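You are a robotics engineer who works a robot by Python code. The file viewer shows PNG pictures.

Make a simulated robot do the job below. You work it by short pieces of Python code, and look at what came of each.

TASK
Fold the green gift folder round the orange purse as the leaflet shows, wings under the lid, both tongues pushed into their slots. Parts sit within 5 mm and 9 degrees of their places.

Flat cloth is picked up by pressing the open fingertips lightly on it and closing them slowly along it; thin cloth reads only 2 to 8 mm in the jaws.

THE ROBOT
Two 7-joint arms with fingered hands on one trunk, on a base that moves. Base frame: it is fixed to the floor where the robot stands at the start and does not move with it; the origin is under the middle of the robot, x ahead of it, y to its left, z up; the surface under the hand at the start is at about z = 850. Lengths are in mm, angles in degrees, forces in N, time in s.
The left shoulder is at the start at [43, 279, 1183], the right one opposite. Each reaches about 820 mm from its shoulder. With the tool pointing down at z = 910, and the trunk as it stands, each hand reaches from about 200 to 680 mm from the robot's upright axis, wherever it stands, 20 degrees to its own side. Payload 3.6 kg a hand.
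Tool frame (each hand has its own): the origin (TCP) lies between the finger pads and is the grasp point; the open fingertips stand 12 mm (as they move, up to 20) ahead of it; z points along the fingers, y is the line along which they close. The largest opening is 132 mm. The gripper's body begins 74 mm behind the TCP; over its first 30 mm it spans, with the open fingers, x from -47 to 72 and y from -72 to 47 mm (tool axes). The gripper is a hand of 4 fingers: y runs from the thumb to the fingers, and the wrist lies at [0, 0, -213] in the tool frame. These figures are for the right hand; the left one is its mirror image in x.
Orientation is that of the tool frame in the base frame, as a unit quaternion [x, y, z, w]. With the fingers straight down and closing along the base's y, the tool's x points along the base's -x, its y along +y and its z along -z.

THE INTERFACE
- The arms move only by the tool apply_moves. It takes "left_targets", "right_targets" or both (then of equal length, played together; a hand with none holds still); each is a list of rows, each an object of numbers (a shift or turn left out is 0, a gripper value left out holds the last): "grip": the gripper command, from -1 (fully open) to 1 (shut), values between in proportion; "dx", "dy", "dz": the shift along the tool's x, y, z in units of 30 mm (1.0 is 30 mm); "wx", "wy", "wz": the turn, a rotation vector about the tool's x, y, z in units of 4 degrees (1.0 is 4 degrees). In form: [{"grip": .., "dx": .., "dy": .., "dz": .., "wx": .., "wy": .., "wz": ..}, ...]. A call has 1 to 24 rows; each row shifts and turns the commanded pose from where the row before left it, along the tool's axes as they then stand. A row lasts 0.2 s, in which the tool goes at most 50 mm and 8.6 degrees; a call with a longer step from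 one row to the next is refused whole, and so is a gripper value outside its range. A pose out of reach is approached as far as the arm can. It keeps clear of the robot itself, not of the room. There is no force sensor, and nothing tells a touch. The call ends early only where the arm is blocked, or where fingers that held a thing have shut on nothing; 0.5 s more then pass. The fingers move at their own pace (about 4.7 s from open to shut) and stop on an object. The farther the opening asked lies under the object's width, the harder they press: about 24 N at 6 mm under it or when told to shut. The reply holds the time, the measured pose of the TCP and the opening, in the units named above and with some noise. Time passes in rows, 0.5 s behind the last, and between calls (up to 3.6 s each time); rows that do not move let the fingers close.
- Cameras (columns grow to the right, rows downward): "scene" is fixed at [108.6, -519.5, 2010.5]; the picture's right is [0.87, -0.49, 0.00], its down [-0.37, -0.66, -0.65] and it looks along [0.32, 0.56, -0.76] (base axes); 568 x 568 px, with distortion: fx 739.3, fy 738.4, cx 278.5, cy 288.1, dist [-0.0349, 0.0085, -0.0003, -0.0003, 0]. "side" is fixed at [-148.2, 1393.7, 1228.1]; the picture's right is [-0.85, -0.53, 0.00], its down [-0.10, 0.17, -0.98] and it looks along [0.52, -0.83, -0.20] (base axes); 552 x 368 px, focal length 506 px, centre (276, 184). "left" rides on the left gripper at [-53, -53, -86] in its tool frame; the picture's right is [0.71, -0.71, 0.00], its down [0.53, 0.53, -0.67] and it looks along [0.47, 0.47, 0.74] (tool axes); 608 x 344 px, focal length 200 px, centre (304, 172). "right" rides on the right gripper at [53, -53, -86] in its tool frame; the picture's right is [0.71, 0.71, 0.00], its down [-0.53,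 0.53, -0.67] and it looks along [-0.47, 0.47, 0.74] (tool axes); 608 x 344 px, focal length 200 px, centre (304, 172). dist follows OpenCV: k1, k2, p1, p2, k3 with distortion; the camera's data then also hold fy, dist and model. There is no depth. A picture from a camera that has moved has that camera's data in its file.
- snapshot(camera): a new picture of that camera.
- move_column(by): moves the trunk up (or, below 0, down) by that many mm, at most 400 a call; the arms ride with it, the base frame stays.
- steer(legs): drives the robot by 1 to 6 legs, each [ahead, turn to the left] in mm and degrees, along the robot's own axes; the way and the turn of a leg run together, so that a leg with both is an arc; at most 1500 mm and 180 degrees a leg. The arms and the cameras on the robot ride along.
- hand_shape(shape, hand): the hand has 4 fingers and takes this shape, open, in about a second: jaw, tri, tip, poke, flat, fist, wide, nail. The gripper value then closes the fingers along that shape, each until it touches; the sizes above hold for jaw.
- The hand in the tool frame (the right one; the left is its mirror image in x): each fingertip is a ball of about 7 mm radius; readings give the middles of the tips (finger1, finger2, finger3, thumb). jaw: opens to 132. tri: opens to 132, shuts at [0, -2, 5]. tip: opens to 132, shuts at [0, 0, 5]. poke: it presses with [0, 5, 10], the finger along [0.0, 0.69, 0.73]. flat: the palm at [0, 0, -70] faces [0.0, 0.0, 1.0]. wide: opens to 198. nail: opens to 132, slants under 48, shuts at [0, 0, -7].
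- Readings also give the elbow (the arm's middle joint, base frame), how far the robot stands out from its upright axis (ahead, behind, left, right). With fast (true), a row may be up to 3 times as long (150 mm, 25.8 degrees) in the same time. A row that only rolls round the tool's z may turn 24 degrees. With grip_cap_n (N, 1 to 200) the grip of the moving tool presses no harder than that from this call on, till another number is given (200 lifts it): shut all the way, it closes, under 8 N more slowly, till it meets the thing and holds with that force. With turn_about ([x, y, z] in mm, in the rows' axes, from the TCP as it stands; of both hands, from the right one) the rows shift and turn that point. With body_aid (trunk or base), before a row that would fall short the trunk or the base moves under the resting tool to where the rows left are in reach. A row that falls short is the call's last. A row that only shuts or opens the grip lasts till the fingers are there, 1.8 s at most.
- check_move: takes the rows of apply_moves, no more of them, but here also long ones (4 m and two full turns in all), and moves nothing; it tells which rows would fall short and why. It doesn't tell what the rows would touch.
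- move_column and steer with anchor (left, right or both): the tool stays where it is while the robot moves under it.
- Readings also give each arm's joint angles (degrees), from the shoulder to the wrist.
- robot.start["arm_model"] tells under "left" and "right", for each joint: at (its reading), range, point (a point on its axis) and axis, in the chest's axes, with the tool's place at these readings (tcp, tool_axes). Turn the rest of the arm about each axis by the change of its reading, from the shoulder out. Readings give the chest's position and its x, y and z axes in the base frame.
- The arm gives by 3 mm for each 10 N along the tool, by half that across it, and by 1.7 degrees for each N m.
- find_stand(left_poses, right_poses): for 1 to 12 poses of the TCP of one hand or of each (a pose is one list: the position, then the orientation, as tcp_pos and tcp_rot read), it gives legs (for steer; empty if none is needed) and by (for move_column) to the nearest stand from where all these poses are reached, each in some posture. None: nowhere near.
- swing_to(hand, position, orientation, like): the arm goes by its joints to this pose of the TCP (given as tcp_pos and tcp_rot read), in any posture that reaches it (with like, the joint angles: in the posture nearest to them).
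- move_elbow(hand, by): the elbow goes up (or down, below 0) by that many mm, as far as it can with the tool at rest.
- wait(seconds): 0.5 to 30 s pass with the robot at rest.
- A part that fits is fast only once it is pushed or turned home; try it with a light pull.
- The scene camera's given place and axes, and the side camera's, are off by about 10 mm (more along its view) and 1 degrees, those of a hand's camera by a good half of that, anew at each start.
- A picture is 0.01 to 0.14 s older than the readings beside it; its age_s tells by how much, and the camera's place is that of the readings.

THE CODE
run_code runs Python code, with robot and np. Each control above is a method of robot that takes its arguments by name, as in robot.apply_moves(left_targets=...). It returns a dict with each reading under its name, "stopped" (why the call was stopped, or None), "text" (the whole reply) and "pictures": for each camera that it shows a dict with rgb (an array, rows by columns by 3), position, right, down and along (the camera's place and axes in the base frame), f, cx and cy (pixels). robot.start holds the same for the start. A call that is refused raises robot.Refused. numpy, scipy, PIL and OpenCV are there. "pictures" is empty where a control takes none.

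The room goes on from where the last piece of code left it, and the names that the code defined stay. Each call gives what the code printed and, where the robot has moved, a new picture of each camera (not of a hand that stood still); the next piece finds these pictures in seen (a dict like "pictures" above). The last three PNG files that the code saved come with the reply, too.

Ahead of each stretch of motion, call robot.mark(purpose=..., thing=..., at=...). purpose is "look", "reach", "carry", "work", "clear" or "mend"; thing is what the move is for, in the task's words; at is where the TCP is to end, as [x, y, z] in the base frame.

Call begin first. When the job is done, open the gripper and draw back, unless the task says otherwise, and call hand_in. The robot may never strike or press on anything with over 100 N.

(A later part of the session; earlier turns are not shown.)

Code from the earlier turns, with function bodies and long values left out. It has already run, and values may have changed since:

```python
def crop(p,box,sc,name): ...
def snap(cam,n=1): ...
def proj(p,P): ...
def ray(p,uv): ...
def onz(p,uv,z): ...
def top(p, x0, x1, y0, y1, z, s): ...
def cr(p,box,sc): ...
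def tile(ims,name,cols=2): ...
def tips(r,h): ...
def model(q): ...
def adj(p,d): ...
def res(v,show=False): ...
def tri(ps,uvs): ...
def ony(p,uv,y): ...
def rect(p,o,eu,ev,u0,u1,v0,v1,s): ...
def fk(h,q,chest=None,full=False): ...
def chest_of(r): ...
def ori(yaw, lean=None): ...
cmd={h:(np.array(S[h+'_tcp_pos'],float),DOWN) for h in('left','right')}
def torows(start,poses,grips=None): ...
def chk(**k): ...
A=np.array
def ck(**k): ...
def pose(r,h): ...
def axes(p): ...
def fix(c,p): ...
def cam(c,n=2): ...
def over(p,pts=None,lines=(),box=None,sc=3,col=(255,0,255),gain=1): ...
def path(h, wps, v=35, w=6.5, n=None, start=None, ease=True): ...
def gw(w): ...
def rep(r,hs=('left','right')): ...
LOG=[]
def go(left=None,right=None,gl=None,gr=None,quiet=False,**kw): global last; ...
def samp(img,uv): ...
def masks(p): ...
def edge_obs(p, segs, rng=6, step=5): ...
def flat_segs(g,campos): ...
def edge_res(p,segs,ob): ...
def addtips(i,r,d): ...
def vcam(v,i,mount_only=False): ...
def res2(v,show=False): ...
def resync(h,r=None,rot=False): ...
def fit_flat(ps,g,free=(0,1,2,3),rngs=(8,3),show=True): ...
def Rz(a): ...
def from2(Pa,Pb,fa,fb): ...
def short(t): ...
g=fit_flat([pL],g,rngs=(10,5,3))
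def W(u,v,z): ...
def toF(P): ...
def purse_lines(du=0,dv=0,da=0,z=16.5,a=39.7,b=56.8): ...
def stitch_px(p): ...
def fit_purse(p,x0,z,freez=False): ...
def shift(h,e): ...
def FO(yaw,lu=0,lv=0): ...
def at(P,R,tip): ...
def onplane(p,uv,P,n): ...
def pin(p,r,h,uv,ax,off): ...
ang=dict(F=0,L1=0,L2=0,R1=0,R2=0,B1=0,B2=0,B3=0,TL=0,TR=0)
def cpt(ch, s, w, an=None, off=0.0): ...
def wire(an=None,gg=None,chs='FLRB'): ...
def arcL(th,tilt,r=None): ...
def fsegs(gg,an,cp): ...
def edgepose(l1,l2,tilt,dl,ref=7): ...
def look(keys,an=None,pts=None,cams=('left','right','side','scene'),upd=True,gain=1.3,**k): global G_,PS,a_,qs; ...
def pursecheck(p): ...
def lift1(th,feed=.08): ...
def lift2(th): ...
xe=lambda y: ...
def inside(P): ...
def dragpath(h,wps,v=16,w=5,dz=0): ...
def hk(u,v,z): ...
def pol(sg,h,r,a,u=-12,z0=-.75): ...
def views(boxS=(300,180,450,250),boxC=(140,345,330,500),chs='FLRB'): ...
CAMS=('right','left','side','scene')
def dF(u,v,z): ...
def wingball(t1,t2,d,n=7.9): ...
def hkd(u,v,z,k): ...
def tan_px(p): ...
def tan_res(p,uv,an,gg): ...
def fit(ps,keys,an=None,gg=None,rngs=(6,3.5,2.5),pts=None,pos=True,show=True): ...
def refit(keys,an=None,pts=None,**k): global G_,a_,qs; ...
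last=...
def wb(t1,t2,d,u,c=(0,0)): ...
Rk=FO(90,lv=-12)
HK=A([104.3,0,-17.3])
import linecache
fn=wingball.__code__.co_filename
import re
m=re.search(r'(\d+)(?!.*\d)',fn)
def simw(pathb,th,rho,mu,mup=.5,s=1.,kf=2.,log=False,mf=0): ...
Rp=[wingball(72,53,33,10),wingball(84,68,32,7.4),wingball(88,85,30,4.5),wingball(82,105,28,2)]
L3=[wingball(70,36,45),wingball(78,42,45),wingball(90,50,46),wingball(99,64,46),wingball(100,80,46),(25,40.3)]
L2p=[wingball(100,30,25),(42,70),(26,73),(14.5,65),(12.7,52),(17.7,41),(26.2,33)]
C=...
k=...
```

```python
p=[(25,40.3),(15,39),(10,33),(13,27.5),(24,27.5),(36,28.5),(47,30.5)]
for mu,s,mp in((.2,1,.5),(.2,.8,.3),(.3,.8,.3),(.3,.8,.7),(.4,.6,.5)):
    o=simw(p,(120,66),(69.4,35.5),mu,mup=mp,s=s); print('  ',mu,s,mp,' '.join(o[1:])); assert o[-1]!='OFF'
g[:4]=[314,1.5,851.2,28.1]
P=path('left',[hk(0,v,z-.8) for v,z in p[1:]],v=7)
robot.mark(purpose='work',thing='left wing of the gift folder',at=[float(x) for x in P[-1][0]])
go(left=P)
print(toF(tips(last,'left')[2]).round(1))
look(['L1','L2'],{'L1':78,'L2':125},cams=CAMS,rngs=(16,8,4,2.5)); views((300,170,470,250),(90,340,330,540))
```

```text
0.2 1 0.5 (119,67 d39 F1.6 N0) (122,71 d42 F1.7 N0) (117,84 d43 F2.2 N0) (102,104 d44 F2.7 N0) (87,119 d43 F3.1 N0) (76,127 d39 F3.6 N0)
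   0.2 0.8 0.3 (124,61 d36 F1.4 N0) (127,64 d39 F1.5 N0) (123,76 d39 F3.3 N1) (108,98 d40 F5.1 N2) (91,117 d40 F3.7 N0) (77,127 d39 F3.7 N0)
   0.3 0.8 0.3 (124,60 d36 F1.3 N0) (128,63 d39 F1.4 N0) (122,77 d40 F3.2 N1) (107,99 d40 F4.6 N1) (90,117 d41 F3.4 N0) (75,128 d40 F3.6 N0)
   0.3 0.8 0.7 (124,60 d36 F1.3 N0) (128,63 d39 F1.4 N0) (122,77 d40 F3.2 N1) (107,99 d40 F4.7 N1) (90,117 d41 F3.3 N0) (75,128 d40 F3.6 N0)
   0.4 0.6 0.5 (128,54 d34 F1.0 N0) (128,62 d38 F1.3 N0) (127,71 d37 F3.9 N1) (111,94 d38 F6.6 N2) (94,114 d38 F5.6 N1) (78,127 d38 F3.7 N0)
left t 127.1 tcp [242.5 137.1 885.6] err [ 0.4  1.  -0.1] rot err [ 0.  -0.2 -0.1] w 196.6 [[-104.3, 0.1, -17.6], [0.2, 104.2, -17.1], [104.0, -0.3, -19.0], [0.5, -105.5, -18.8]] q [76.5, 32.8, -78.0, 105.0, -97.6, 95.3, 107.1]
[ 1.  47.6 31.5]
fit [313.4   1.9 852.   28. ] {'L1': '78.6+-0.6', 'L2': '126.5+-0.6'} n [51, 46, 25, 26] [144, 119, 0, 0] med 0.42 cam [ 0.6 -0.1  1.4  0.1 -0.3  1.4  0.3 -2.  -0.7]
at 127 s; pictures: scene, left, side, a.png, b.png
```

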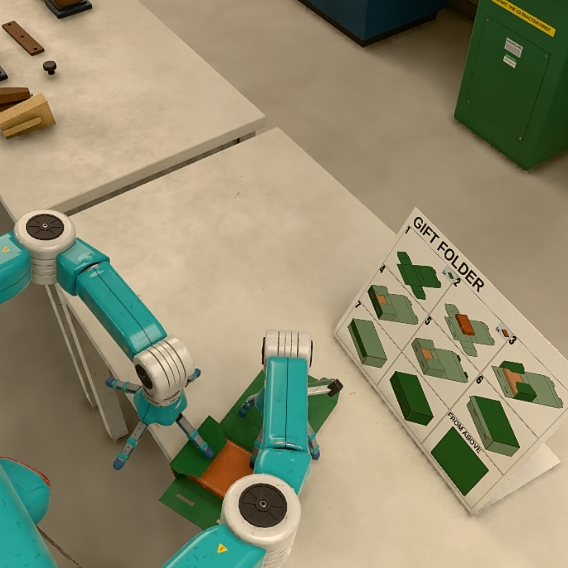

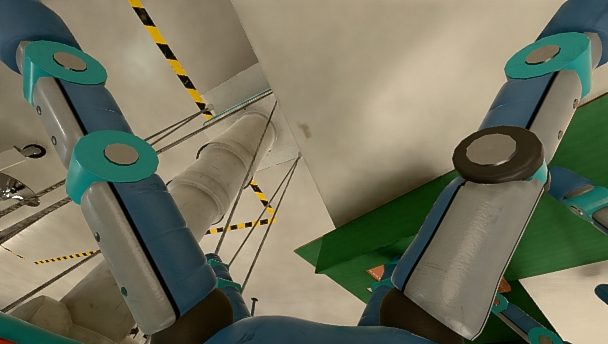

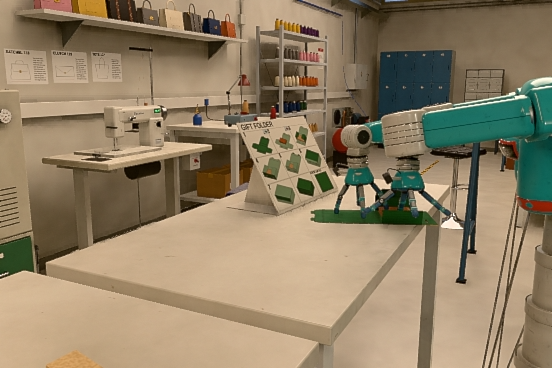

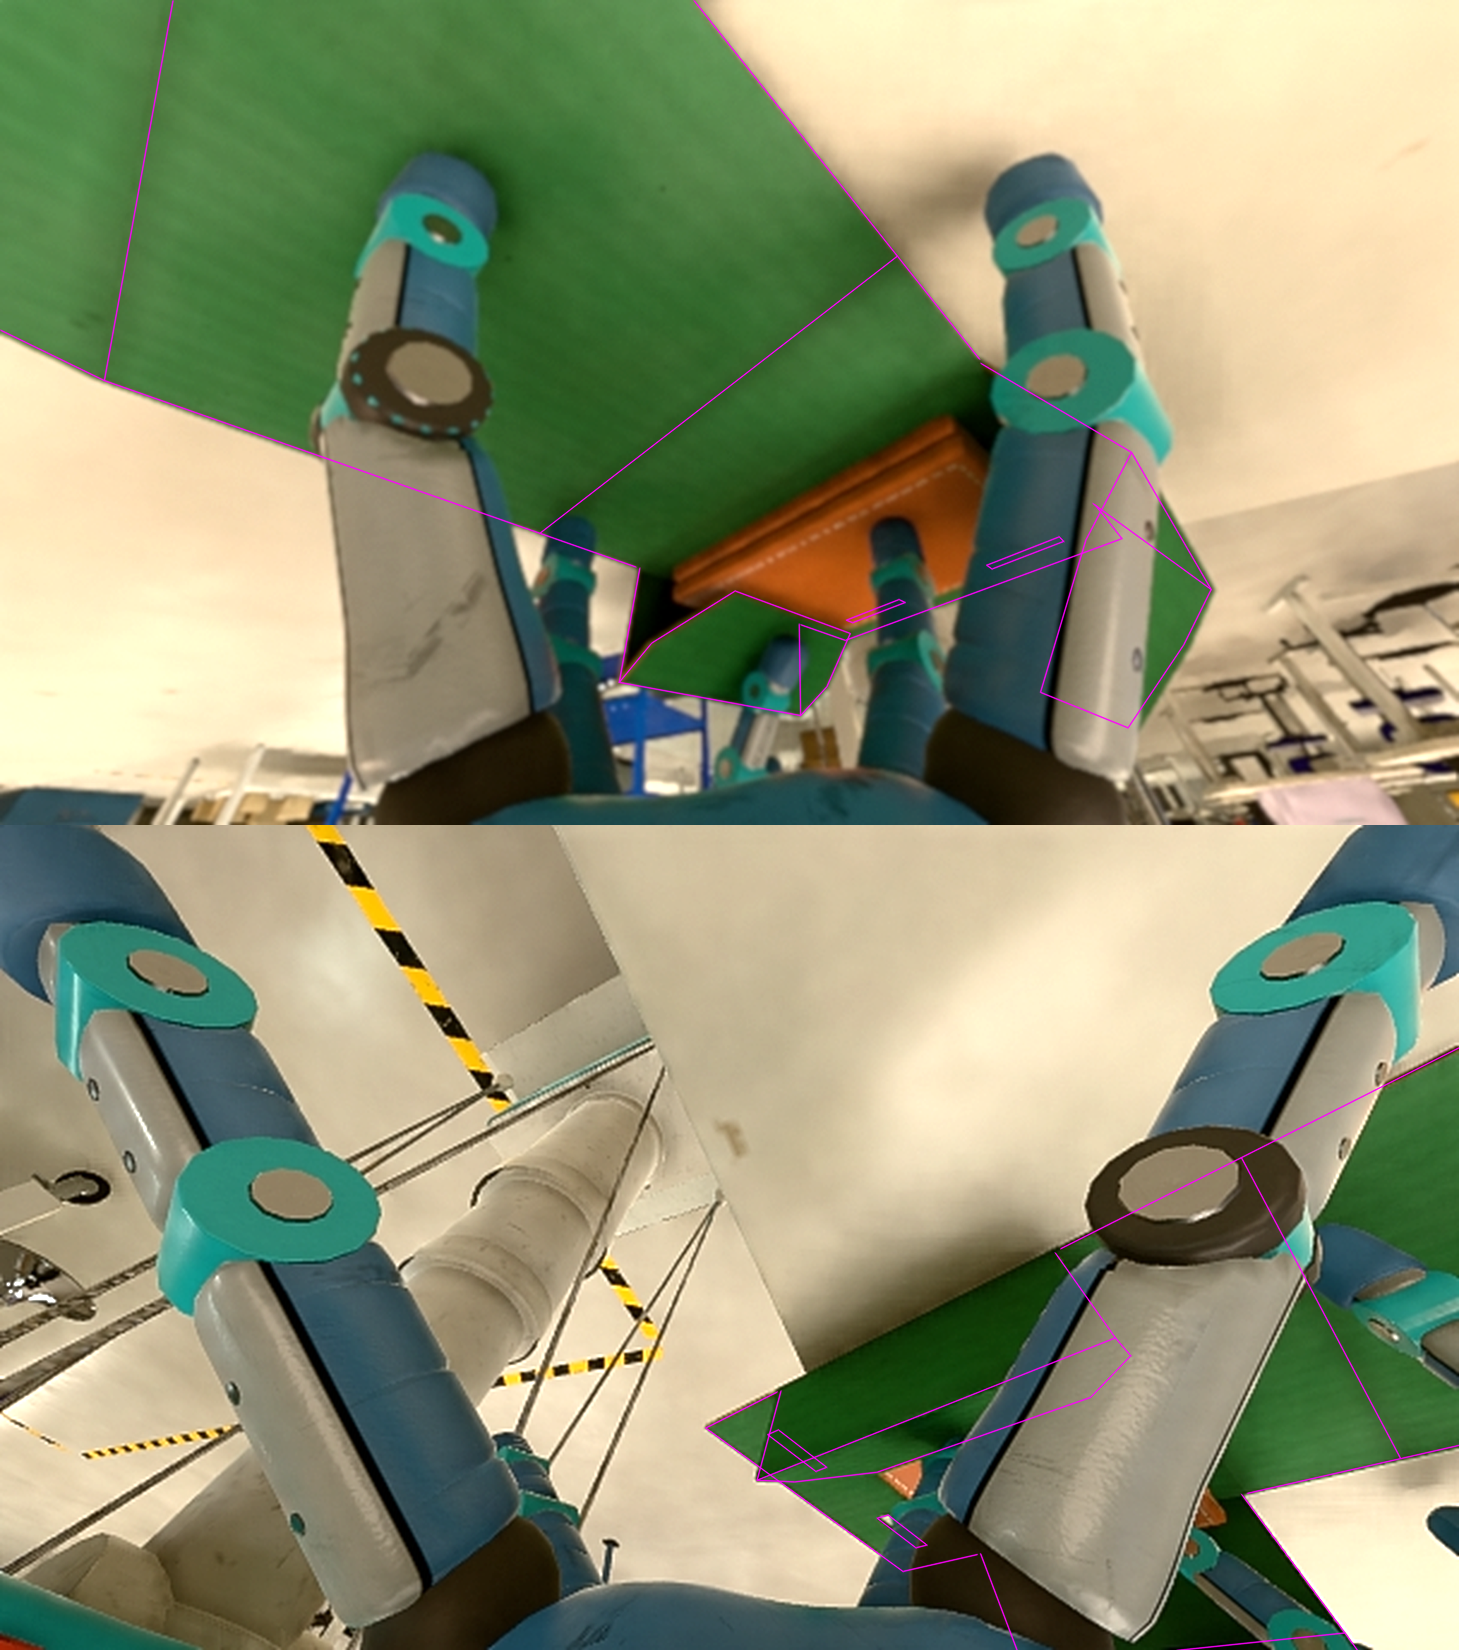

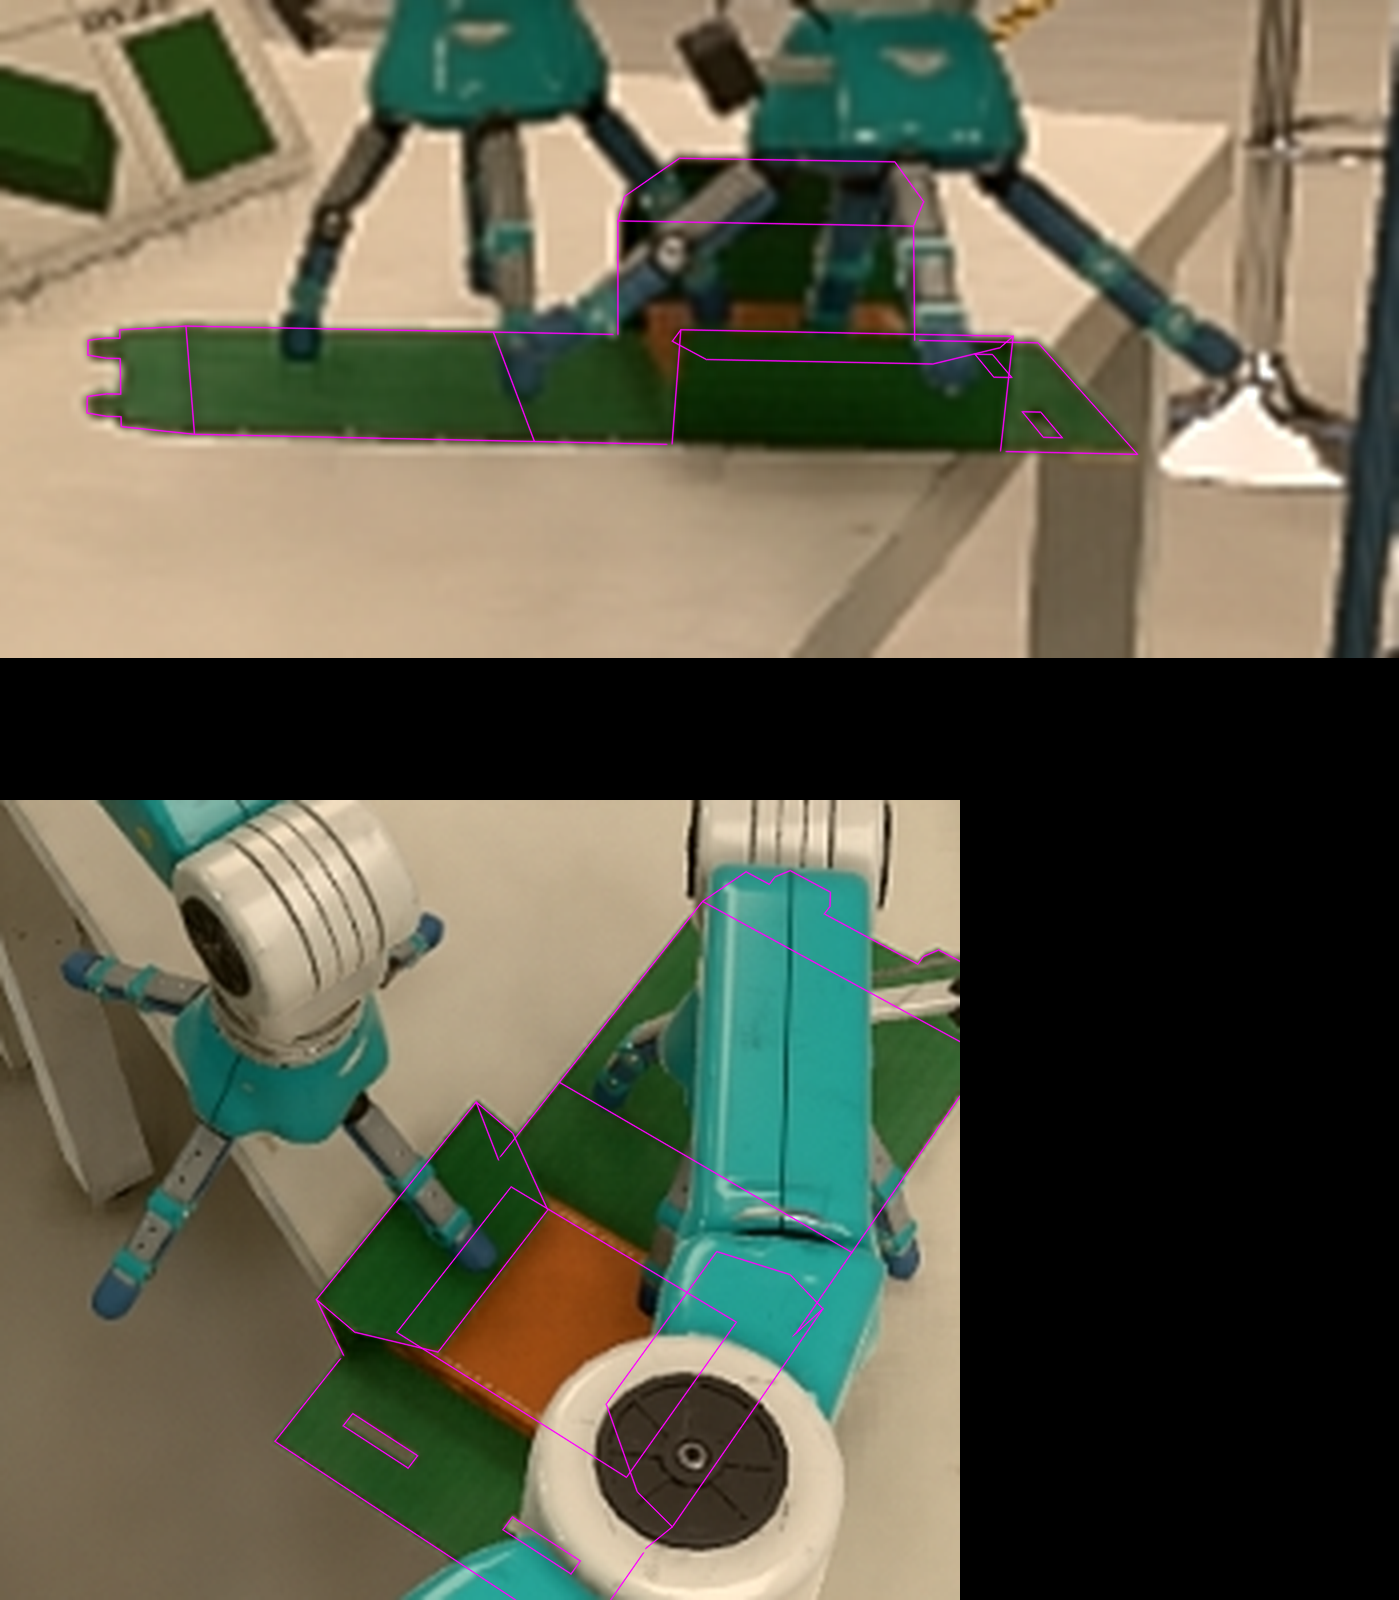

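```python
g[:4]=[313.8,1.7,851.2,28.05]
Pa=path('left',[hk(0,56,30)],n=3)
Rw,Hw=Rk,HK
Rk=FO(75); HK=A([0,-105,-18.3])
wp=[at(W(0,66,52),Rw,Hw),at(W(-8,74,78),FO(90,lv=-10),Hw),at(W(-70,62,84),FO(86,lv=-6),Hw),hk(-50,118,80),hk(-100,70,50),hk(-116,32,8),hk(-113,24,-14),hk(-103,22,-23),hk(-91,20,-23)]
Pb=path('left',wp[:6],v=30,start=Pa[-1],ease=False); Pc=path('left',wp[6:],v=13,start=Pb[-1],ease=False)
for p,R in Pb+Pc: b=p+R.apply(HK); print(toF(p+R.apply(Hw)).round(0),toF(b).round(0),round(inside(b)),p.round())
print(len(Pa+Pb+Pc),ck(left=Pa+Pb+Pc))
print([k for k in last.keys()]); print(last['text'])
```

```text
[-1. 67. 56.] [104. 169.  78.] 98 [232. 154. 912.]
[-12.  75.  79.] [ 93. 177.  97.] 85 [219. 156. 930.]
[-43.  69.  82.] [ 66. 168.  96.] 64 [198. 138. 930.]
[-77.  61.  84.] [ 37. 156.  95.] 41 [176. 116. 929.]
[-111.   57.   85.] [  7. 146.  92.] 18 [153.  99. 925.]
[-145.   53.   83.] [-21. 135.  87.] -5 [131.  81. 920.]
[-175.   46.   80.] [-47. 121.  81.] -23 [114.  62. 914.]
[-196.   31.   72.] [-68. 105.  73.] -36 [102.  39. 906.]
[-216.   13.   61.] [-88.  87.  62.] -48 [ 93.  13. 895.]
[-230.   -6.   47.] [-101.   68.   48.] -53 [ 90. -10. 881.]
[-239.  -24.   29.] [-110.   50.   30.] -55 [ 91. -30. 863.]
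[-244.  -42.    7.] [-116.   32.    8.] -53 [ 94. -48. 841.]
[-245.  -47.   -6.] [-116.   27.   -5.] -51 [ 96. -53. 828.]
[-241.  -50.  -16.] [-113.   24.  -15.] -47 [101. -54. 818.]
[-232.  -52.  -24.] [-103.   22.  -23.] -37 [110. -51. 810.]
[-219.  -54.  -24.] [-91.  20. -23.] -25 [122. -47. 810.]
19 left hand would fall short: row 12, 13, 14, 15 (row 12: the arm would meet the robot's body; short by 4.0 mm and 0.0 degrees; another posture of the arm reaches the last pose; with body_aid the robot looks for a place from which the rows are in reach)
['stopped', 'text', 't', 'left_tcp_pos', 'left_tcp_rot', 'left_gripper_width', 'left_shape', 'left_fingertips', 'left_joint angles', 'left_elbow', 'right_tcp_pos', 'right_tcp_rot', 'right_gripper_width', 'right_shape', 'right_fingertips', 'right_joint angles', 'right_elbow', "left joints allow a turn about the tool's z of", 'trunk travel left (down, up)', 'robot x, y, heading', 'stands out', 'chest position', 'chest axes', 'pictures']
t: 127.1
left_tcp_pos: [242.5, 137.1, 885.6]
left_tcp_rot: [0.853, -0.512, -0.088, -0.055]
left_gripper_width: 196.6
left_shape: wide
left_fingertips: [[-104.3, 0.1, -17.6], [0.2, 104.2, -17.1], [104.0, -0.3, -19.0], [0.5, -105.5, -18.8]]
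left_joint angles: [76.5, 32.8, -78.0, 105.0, -97.6, 95.3, 107.1]
left_elbow: [179.8, 374.1, 1132.0]
right_tcp_pos: [414.3, 28.5, 870.5]
right_tcp_rot: [0.856, -0.515, -0.027, 0.043]
right_gripper_width: 131.4
right_shape: jaw
right_fingertips: [[72.7, 0.6, 4.7], [-0.2, 72.9, 4.8], [-72.6, 0.0, 4.8], [-0.1, -71.5, 5.2]]
right_joint angles: [82.2, 9.3, -74.0, 45.2, 85.3, -87.1, -149.0]
right_elbow: [262.4, -190.9, 1126.9]
left joints allow a turn about the tool's z of: [280.0, -70.0]
trunk travel left (down, up): [-447.0, 228.0]
robot x, y, heading: [-112.9, -21.8, 7.8]
stands out: [635.0, 250.0, 407.0, 349.0]
chest position: [-105.8, -22.2, 1168.6]
chest axes: [[0.99, 0.1395, -0.0224], [-0.1395, 0.9902, 0.0], [0.0221, 0.0031, 0.9997]]
at 127 s; pictures: scene, side
```

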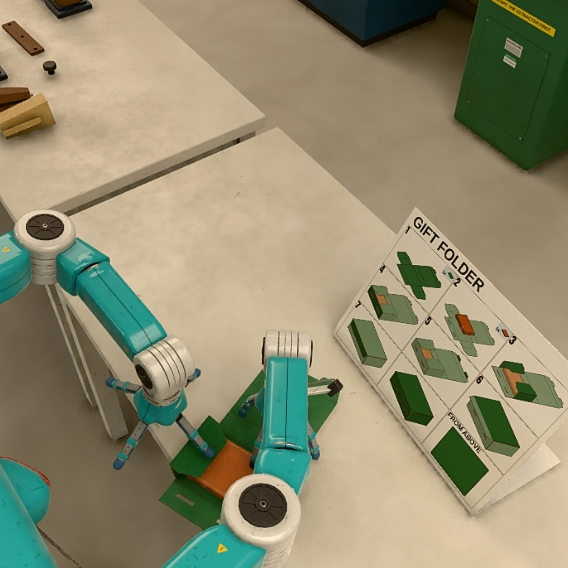

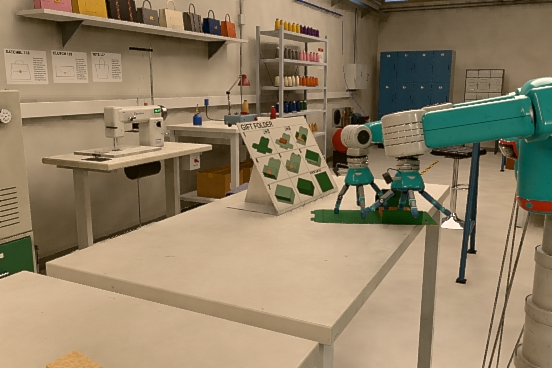

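```python
Rk=FO(58)
wp=[at(W(0,66,52),Rw,Hw),at(W(-8,74,78),FO(90,lv=-10),Hw),at(W(-70,62,84),FO(82,lv=-6),Hw),at(W(-45,118,78),FO(68),HK),hk(-96,74,48),hk(-113,42,10),hk(-112,36,-12),hk(-103,32,-22),hk(-92,28,-22)]
Pb=path('left',wp[:6],v=30,start=Pa[-1],ease=False); Pc=path('left',wp[6:],v=12,start=Pb[-1],ease=False)
for p,R in Pb+Pc: b=p+R.apply(HK); print(toF(p+R.apply(Hw)).round(0),toF(b).round(0),round(inside(b)),p.round())
t=ck(left=Pa+[Pa[-1]]*2+Pb+Pc); print(len(Pa+Pb+Pc),t)
def fw(th,d,v,n=7.9):
    a=np.radians(th); return hk(-55.9-d*np.cos(a)-n*np.sin(a),v,-.75+d*np.sin(a)-n*np.cos(a))
if t.startswith('every'):
    robot.mark(purpose='work',thing='left wing of the gift folder',at=[float(x) for x in Pa[-1][0]])
    go(left=Pa,quiet=True)
    robot.mark(purpose='reach',thing='front wall with the slots',at=[float(x) for x in Pc[-1][0]])
    go(left=Pb+Pc)
    look(['L1','L2','F'],{'L1':69,'L2':70,'F':0},cams=CAMS); views((300,170,470,250),(90,340,330,540))
```

```text
[-1. 68. 59.] [104. 170.  81.] 97 [231. 154. 914.]
[-18.  74.  80.] [ 90. 174.  97.] 83 [216. 154. 930.]
[-58.  64.  83.] [ 58. 155.  95.] 61 [193. 129. 929.]
[-97.  61.  85.] [ 26. 142.  92.] 36 [169. 110. 927.]
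[-136.   62.   83.] [ -7. 133.  87.] 9 [142.  95. 921.]
[-173.   62.   78.] [-38. 122.  80.] -15 [119.  79. 913.]
[-206.   55.   68.] [-66. 104.  69.] -34 [102.  58. 902.]
[-235.   45.   51.] [-92.  80.  52.] -49 [ 90.  35. 885.]
[-248.   27.   32.] [-104.   60.   33.] -52 [ 90.  13. 866.]
[-257.    9.    9.] [-113.   42.   10.] -54 [ 90.  -7. 843.]
[-258.    6.   -1.] [-114.   39.   -0.] -54 [ 90. -10. 833.]
[-257.    4.  -10.] [-113.   37.   -9.] -52 [ 92. -12. 824.]
[-253.    2.  -19.] [-109.   35.  -18.] -48 [ 97. -12. 815.]
[-246.   -1.  -23.] [-101.   31.  -22.] -39 [105. -11. 811.]
[-236.   -5.  -23.] [-92.  28. -22.] -29 [115. -10. 811.]
18 left hand would fall short: row 14, 15 (row 14: the arm would meet the robot's body; short by 24.0 mm and 1.0 degrees; another posture of the arm reaches the last pose; with body_aid the robot looks for a place from which the rows are in reach)
at 127 s; pictures: scene, side
```

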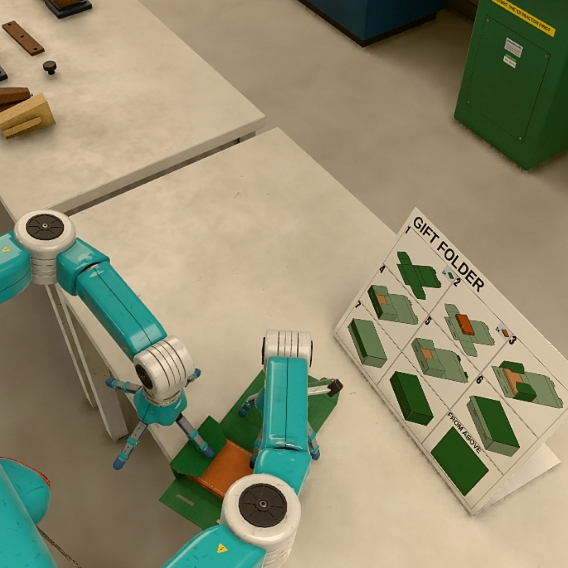

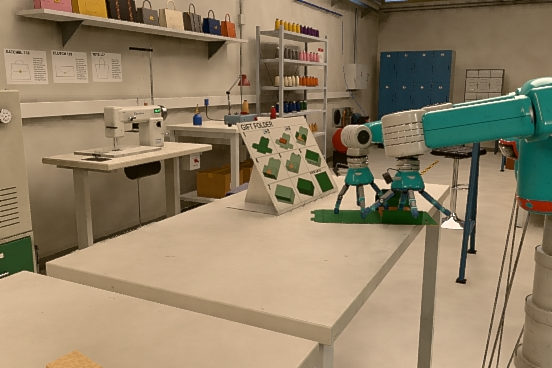

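```python
def mk(yaw,lu,v0,u0):
    global Rk
    Rk=FO(yaw,lu=lu)
    wp=[at(W(0,66,52),Rw,Hw),at(W(-8,74,78),FO(90,lv=-10),Hw),at(W(-70,62,84),FO(82,lv=-6),Hw),at(W(-45,114,80),FO((82+yaw)/2-3,lu=lu/2),HK),hk(-88,v0+40,50),hk(u0,v0+6,8),hk(u0,v0+2,-12),hk(-102,v0,-22),hk(-92,v0,-22)]
    Pb=path('left',wp[:6],v=30,start=Pa[-1],ease=False); Pc=path('left',wp[6:],v=12,start=Pb[-1],ease=False)
    return Pb,Pc
for a in((45,0,20,-110),(45,0,5,-110),(55,0,5,-110),(58,8,10,-110),(75,8,10,-110),(75,0,5,-110)):
    Pb,Pc=mk(*a); print(a,len(Pb),min(p[0] for p,R in Pb+Pc).round(),ck(left=Pa+Pb+Pc)[:150])
```

```text
(45, 0, 20, -110) 12 104.0 every row is in reach
(45, 0, 5, -110) 12 111.0 every row is in reach
(55, 0, 5, -110) 11 107.0 every row is in reach
(58, 8, 10, -110) 11 103.0 every row is in reach
(75, 8, 10, -110) 12 106.0 every row is in reach
(75, 0, 5, -110) 12 109.0 every row is in reach
at 127 s; pictures: scene, side
```

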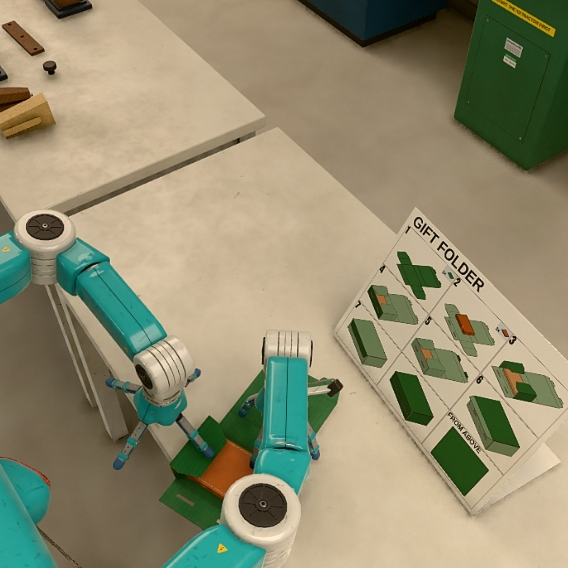

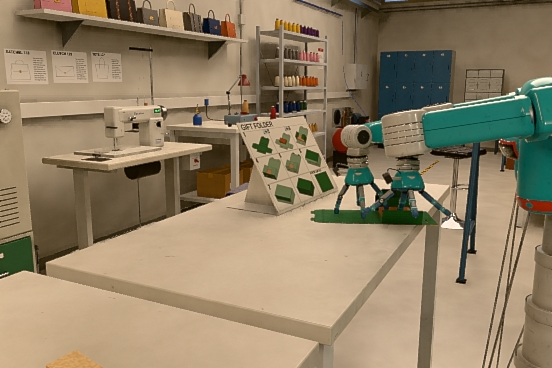

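```python
Pb,Pc=mk(75,0,4,-111)
for p,R in Pb+Pc: b=p+R.apply(HK); print(toF(p+R.apply(Hw)).round(0),toF(b).round(0),round(inside(b)),[round(inside(p+R.apply(x))) for x in([104,0,-17],[-104,0,-17])])
Pd=path('left',[fw(0,35,3),fw(20,34,1),fw(40,34,-2),fw(60,34,-6)],v=11,start=Pc[-1])
Pe=path('left',[fw(80,34,-10),fw(100,34,-12),fw(122,34,-12)],v=20,start=Pd[-1])
t=ck(left=Pa[-1:]+Pb[1::2]+Pc+Pd[::2]+Pe); print(t)
if t.startswith('every'):
    robot.mark(purpose='work',thing='left wing of the gift folder',at=[float(x) for x in Pa[-1][0]])
    go(left=Pa,quiet=True)
    robot.mark(purpose='reach',thing='front wall with the slots',at=[float(x) for x in Pc[-1][0]])
    go(left=Pb+Pc)
    robot.mark(purpose='work',thing='front wall with the slots',at=[float(x) for x in Pd[-1][0]])
    go(left=Pd)
    look(['L1','L2','F'],{'L1':69,'L2':70,'F':58},cams=CAMS); views((300,170,470,250),(90,340,330,540))
```

```text
[-1. 67. 57.] [104. 169.  79.] 98 [40, -38]
[-15.  75.  79.] [ 92. 175.  97.] 85 [24, -50]
[-52.  66.  83.] [ 63. 159.  95.] 64 [-7, -66]
[-87.  59.  85.] [ 33. 145.  93.] 41 [-37, -85]
[-121.   56.   84.] [  1. 138.  90.] 15 [-67, -109]
[-153.   50.   82.] [-27. 128.  85.] -8 [-94, -129]
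[-175.   37.   78.] [-47. 112.  79.] -19 [-109, -138]
[-189.   15.   70.] [-61.  89.  71.] -24 [-114, -142]
[-204.  -10.   60.] [-76.  64.  61.] -28 [-118, -146]
[-217.  -31.   48.] [-89.  43.  49.] -32 [-123, -150]
[-229.  -48.   30.] [-100.   25.   31.] -36 [-127, -154]
[-239.  -64.    7.] [-111.   10.    8.] -40 [-131, -158]
[-240.  -66.   -5.] [-112.    7.   -4.] -40 [-130, -157]
[-239.  -68.  -14.] [-111.    6.  -13.] -38 [-129, -156]
[-231.  -69.  -23.] [-103.    4.  -22.] -30 [-121, -148]
[-220.  -70.  -23.] [-92.   4. -22.] -20 [-111, -138]
every row is in reach
left t 131.7 tcp [128.  -60.8 809.9] err [-0.4  0.9 -1. ] rot err [ 0.2 -0.1 -0.1] w 195.7 [[-104.3, 0.1, -17.6], [0.2, 104.2, -17.1], [103.8, -1.2, -18.0], [0.5, -105.5, -18.8]] q [73.2, 2.3, -87.7, 100.9, -113.1, 84.5, 119.2]
left t 133.4 tcp [142.1 -64.3 855.9] err [-1.9  0.5 -1.7] rot err [0.1 0.2 0.1] w 194.5 [[-104.3, 0.1, -17.6], [0.2, 104.2, -17.1], [103.8, -1.2, -18.0], [0.2, -102.6, -15.8]] q [77.3, 3.6, -81.7, 101.9, -107.7, 88.1, 117.9]
fit [312.5   1.3 851.9  28.4] {'L1': '54.7+-1.4', 'L2': '69.6+-1.3', 'F': '55.2+-1.8'} n [41, 0, 31, 25] [214, 0, 0, 0] med 0.46 cam [ 0.   0.  -0.   0.2 -0.2  1.1 -0.3 -1.7 -0.8]
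at 134 s; pictures: scene, left, side, a.png, b.png
```

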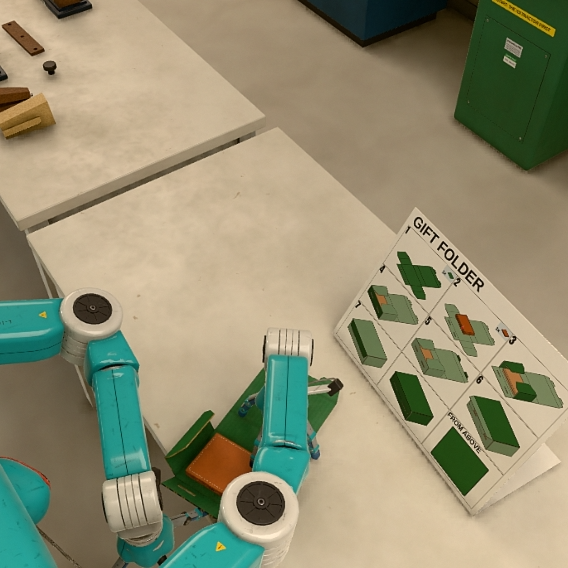

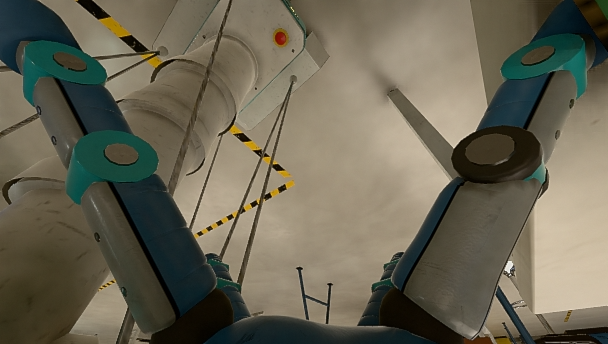

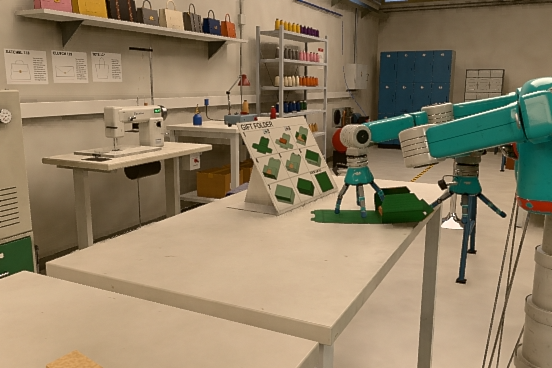

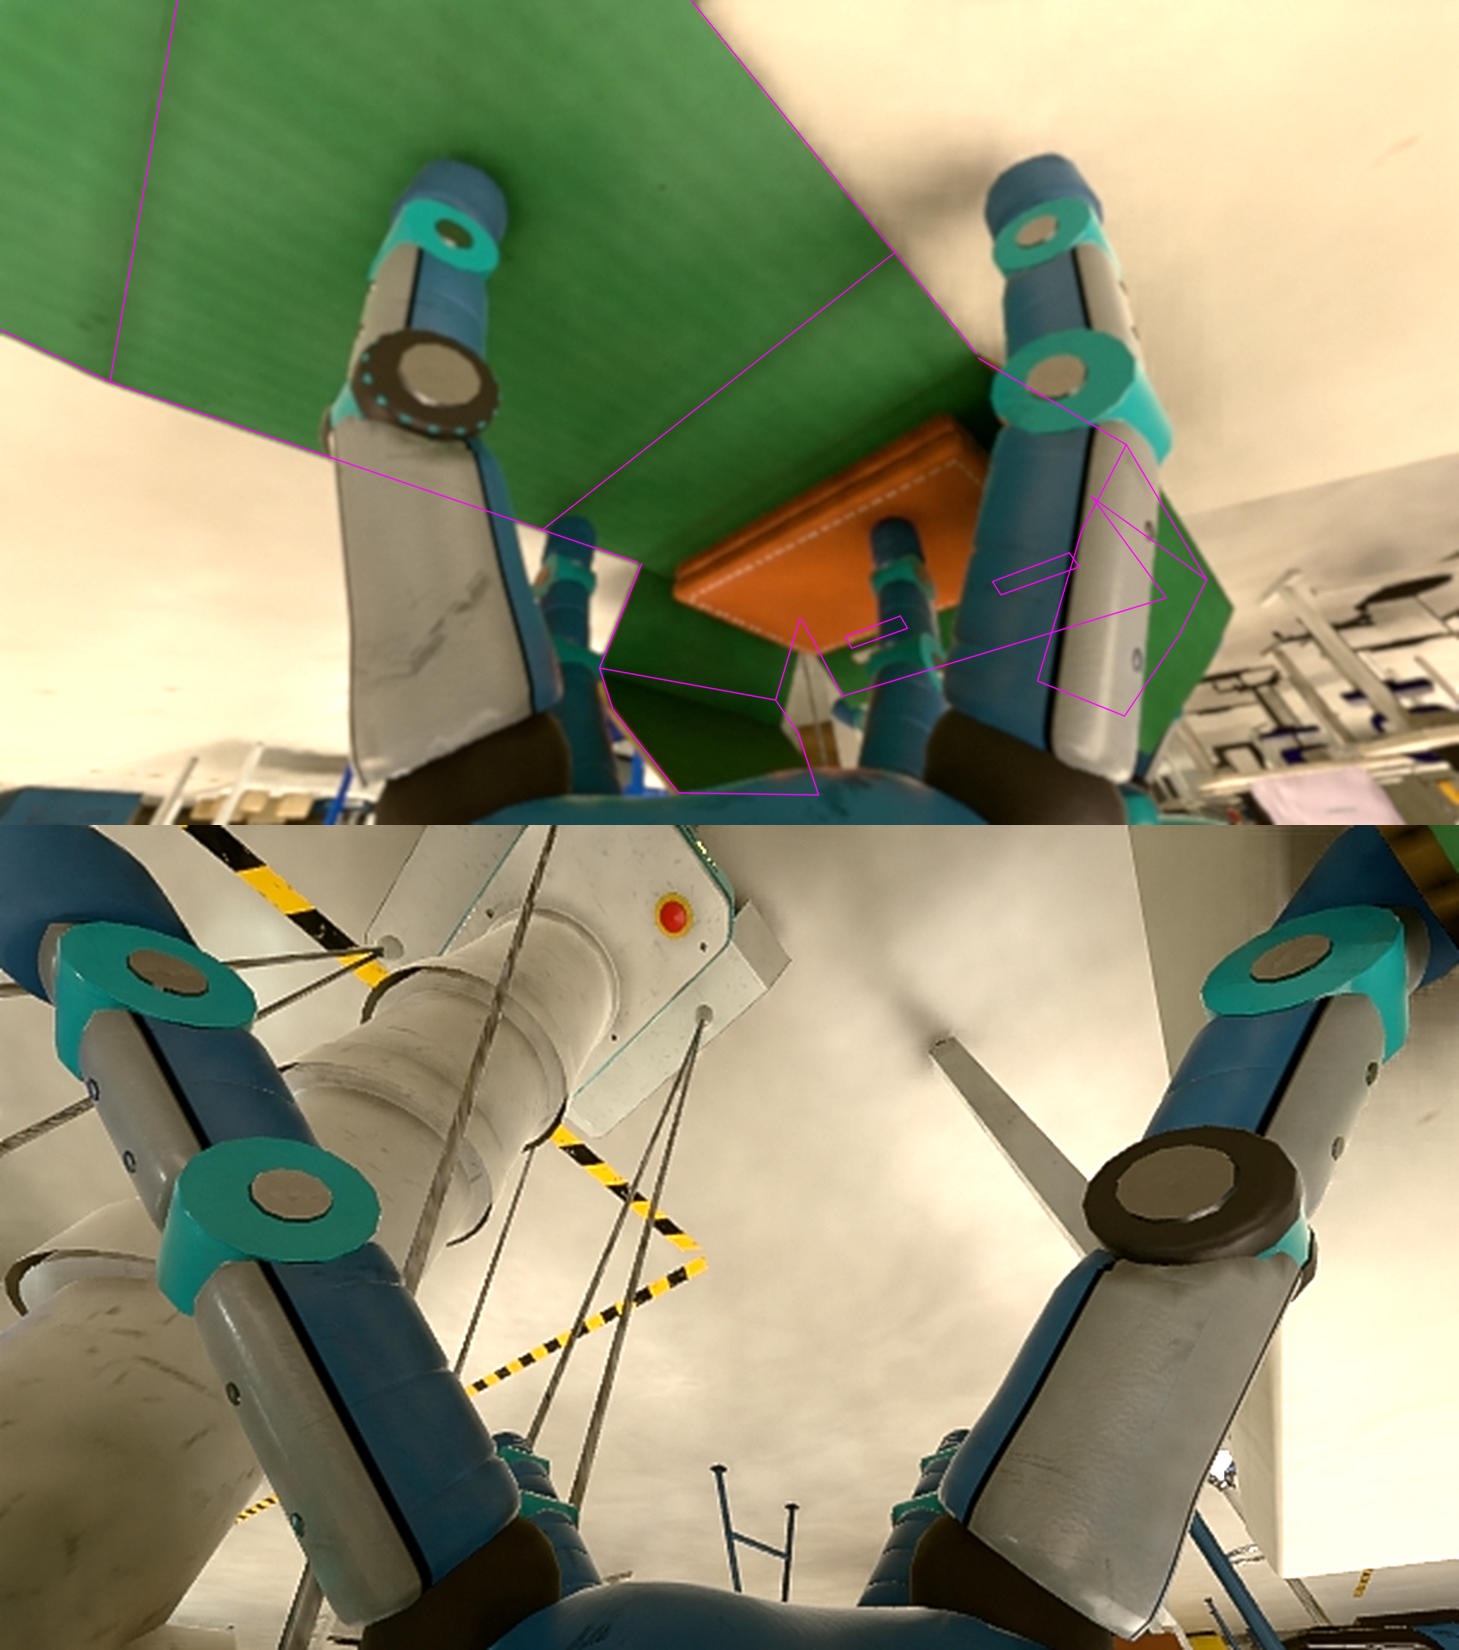

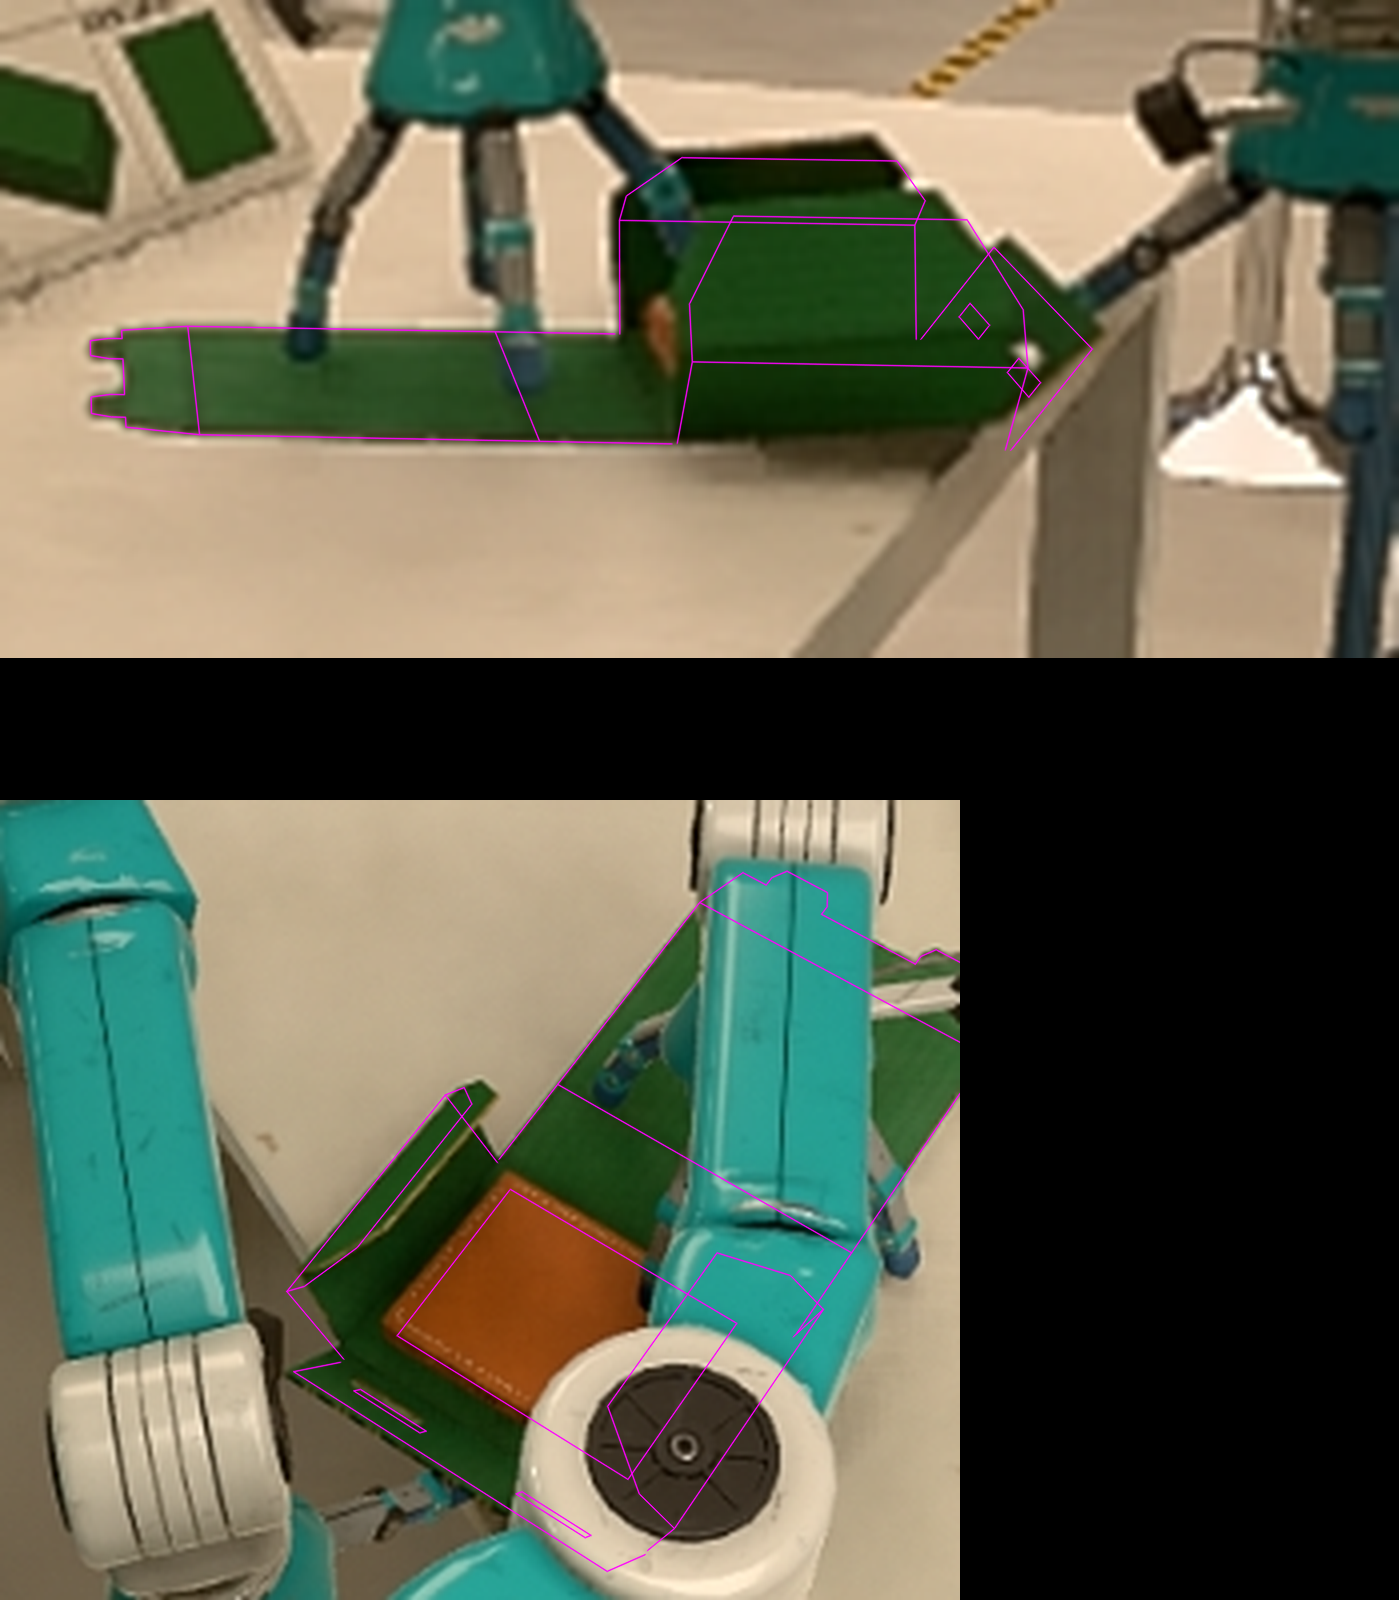

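```python
g[:4]=[313.8,1.7,851.2,28.05]; ang.update(L1=69,L2=70)
P=path('left',[hk(-75,-8,31),hk(-69,-10,35),hk(-62,-12,36),hk(-54,-13,35.5)],v=7)
robot.mark(purpose='work',thing='front wall with the slots',at=[float(x) for x in P[-1][0]])
go(left=P,right=path('right',[(cmd['right'][0]+[0,0,-1.],cmd['right'][1])],n=2))
print(toF(tips(last,'left')[3]).round(1))
look(['L1','L2','F'],{'L1':68,'L2':70,'F':99},cams=CAMS); views((300,170,470,250),(90,340,330,540))
```

```text
left t 135.3 tcp [167.8 -57.7 868.8] err [-2.2  1.2  0.4] rot err [ 0.3 -0.1  0. ] w 196.0 [[-104.3, 0.1, -17.6], [0.2, 104.2, -17.1], [103.8, -1.2, -18.0], [-0.6, -104.7, -18.9]] q [78.7, 5.5, -79.8, 99.6, -105.9, 88.4, 113.6]
right t 135.3 tcp [414.6  27.3 870.9] err [ 2.2 -0.1  8.2] rot err [ 0.3 -0.4 -0.1] w 131.9 [[72.7, 0.6, 4.7], [-0.2, 72.9, 4.8], [-72.6, 0.0, 4.8], [0.3, -70.4, 5.8]] q [82.1, 9.4, -74.1, 45.6, 85.2, -86.9, -148.8]
[-55.5 -10.3  36.7]
fit [314.5   0.9 851.2  28.5] {'L1': '62.4+-1.0', 'L2': '67.5+-1.1', 'F': '104.3+-0.6'} n [45, 2, 35, 28] [236, 67, 0, 0] med 0.45 cam [ 2.2  0.   2.   0.2 -0.1  0.9  0.7 -2.6 -1.1]
at 135 s; pictures: scene, left, side, a.png, b.png
```

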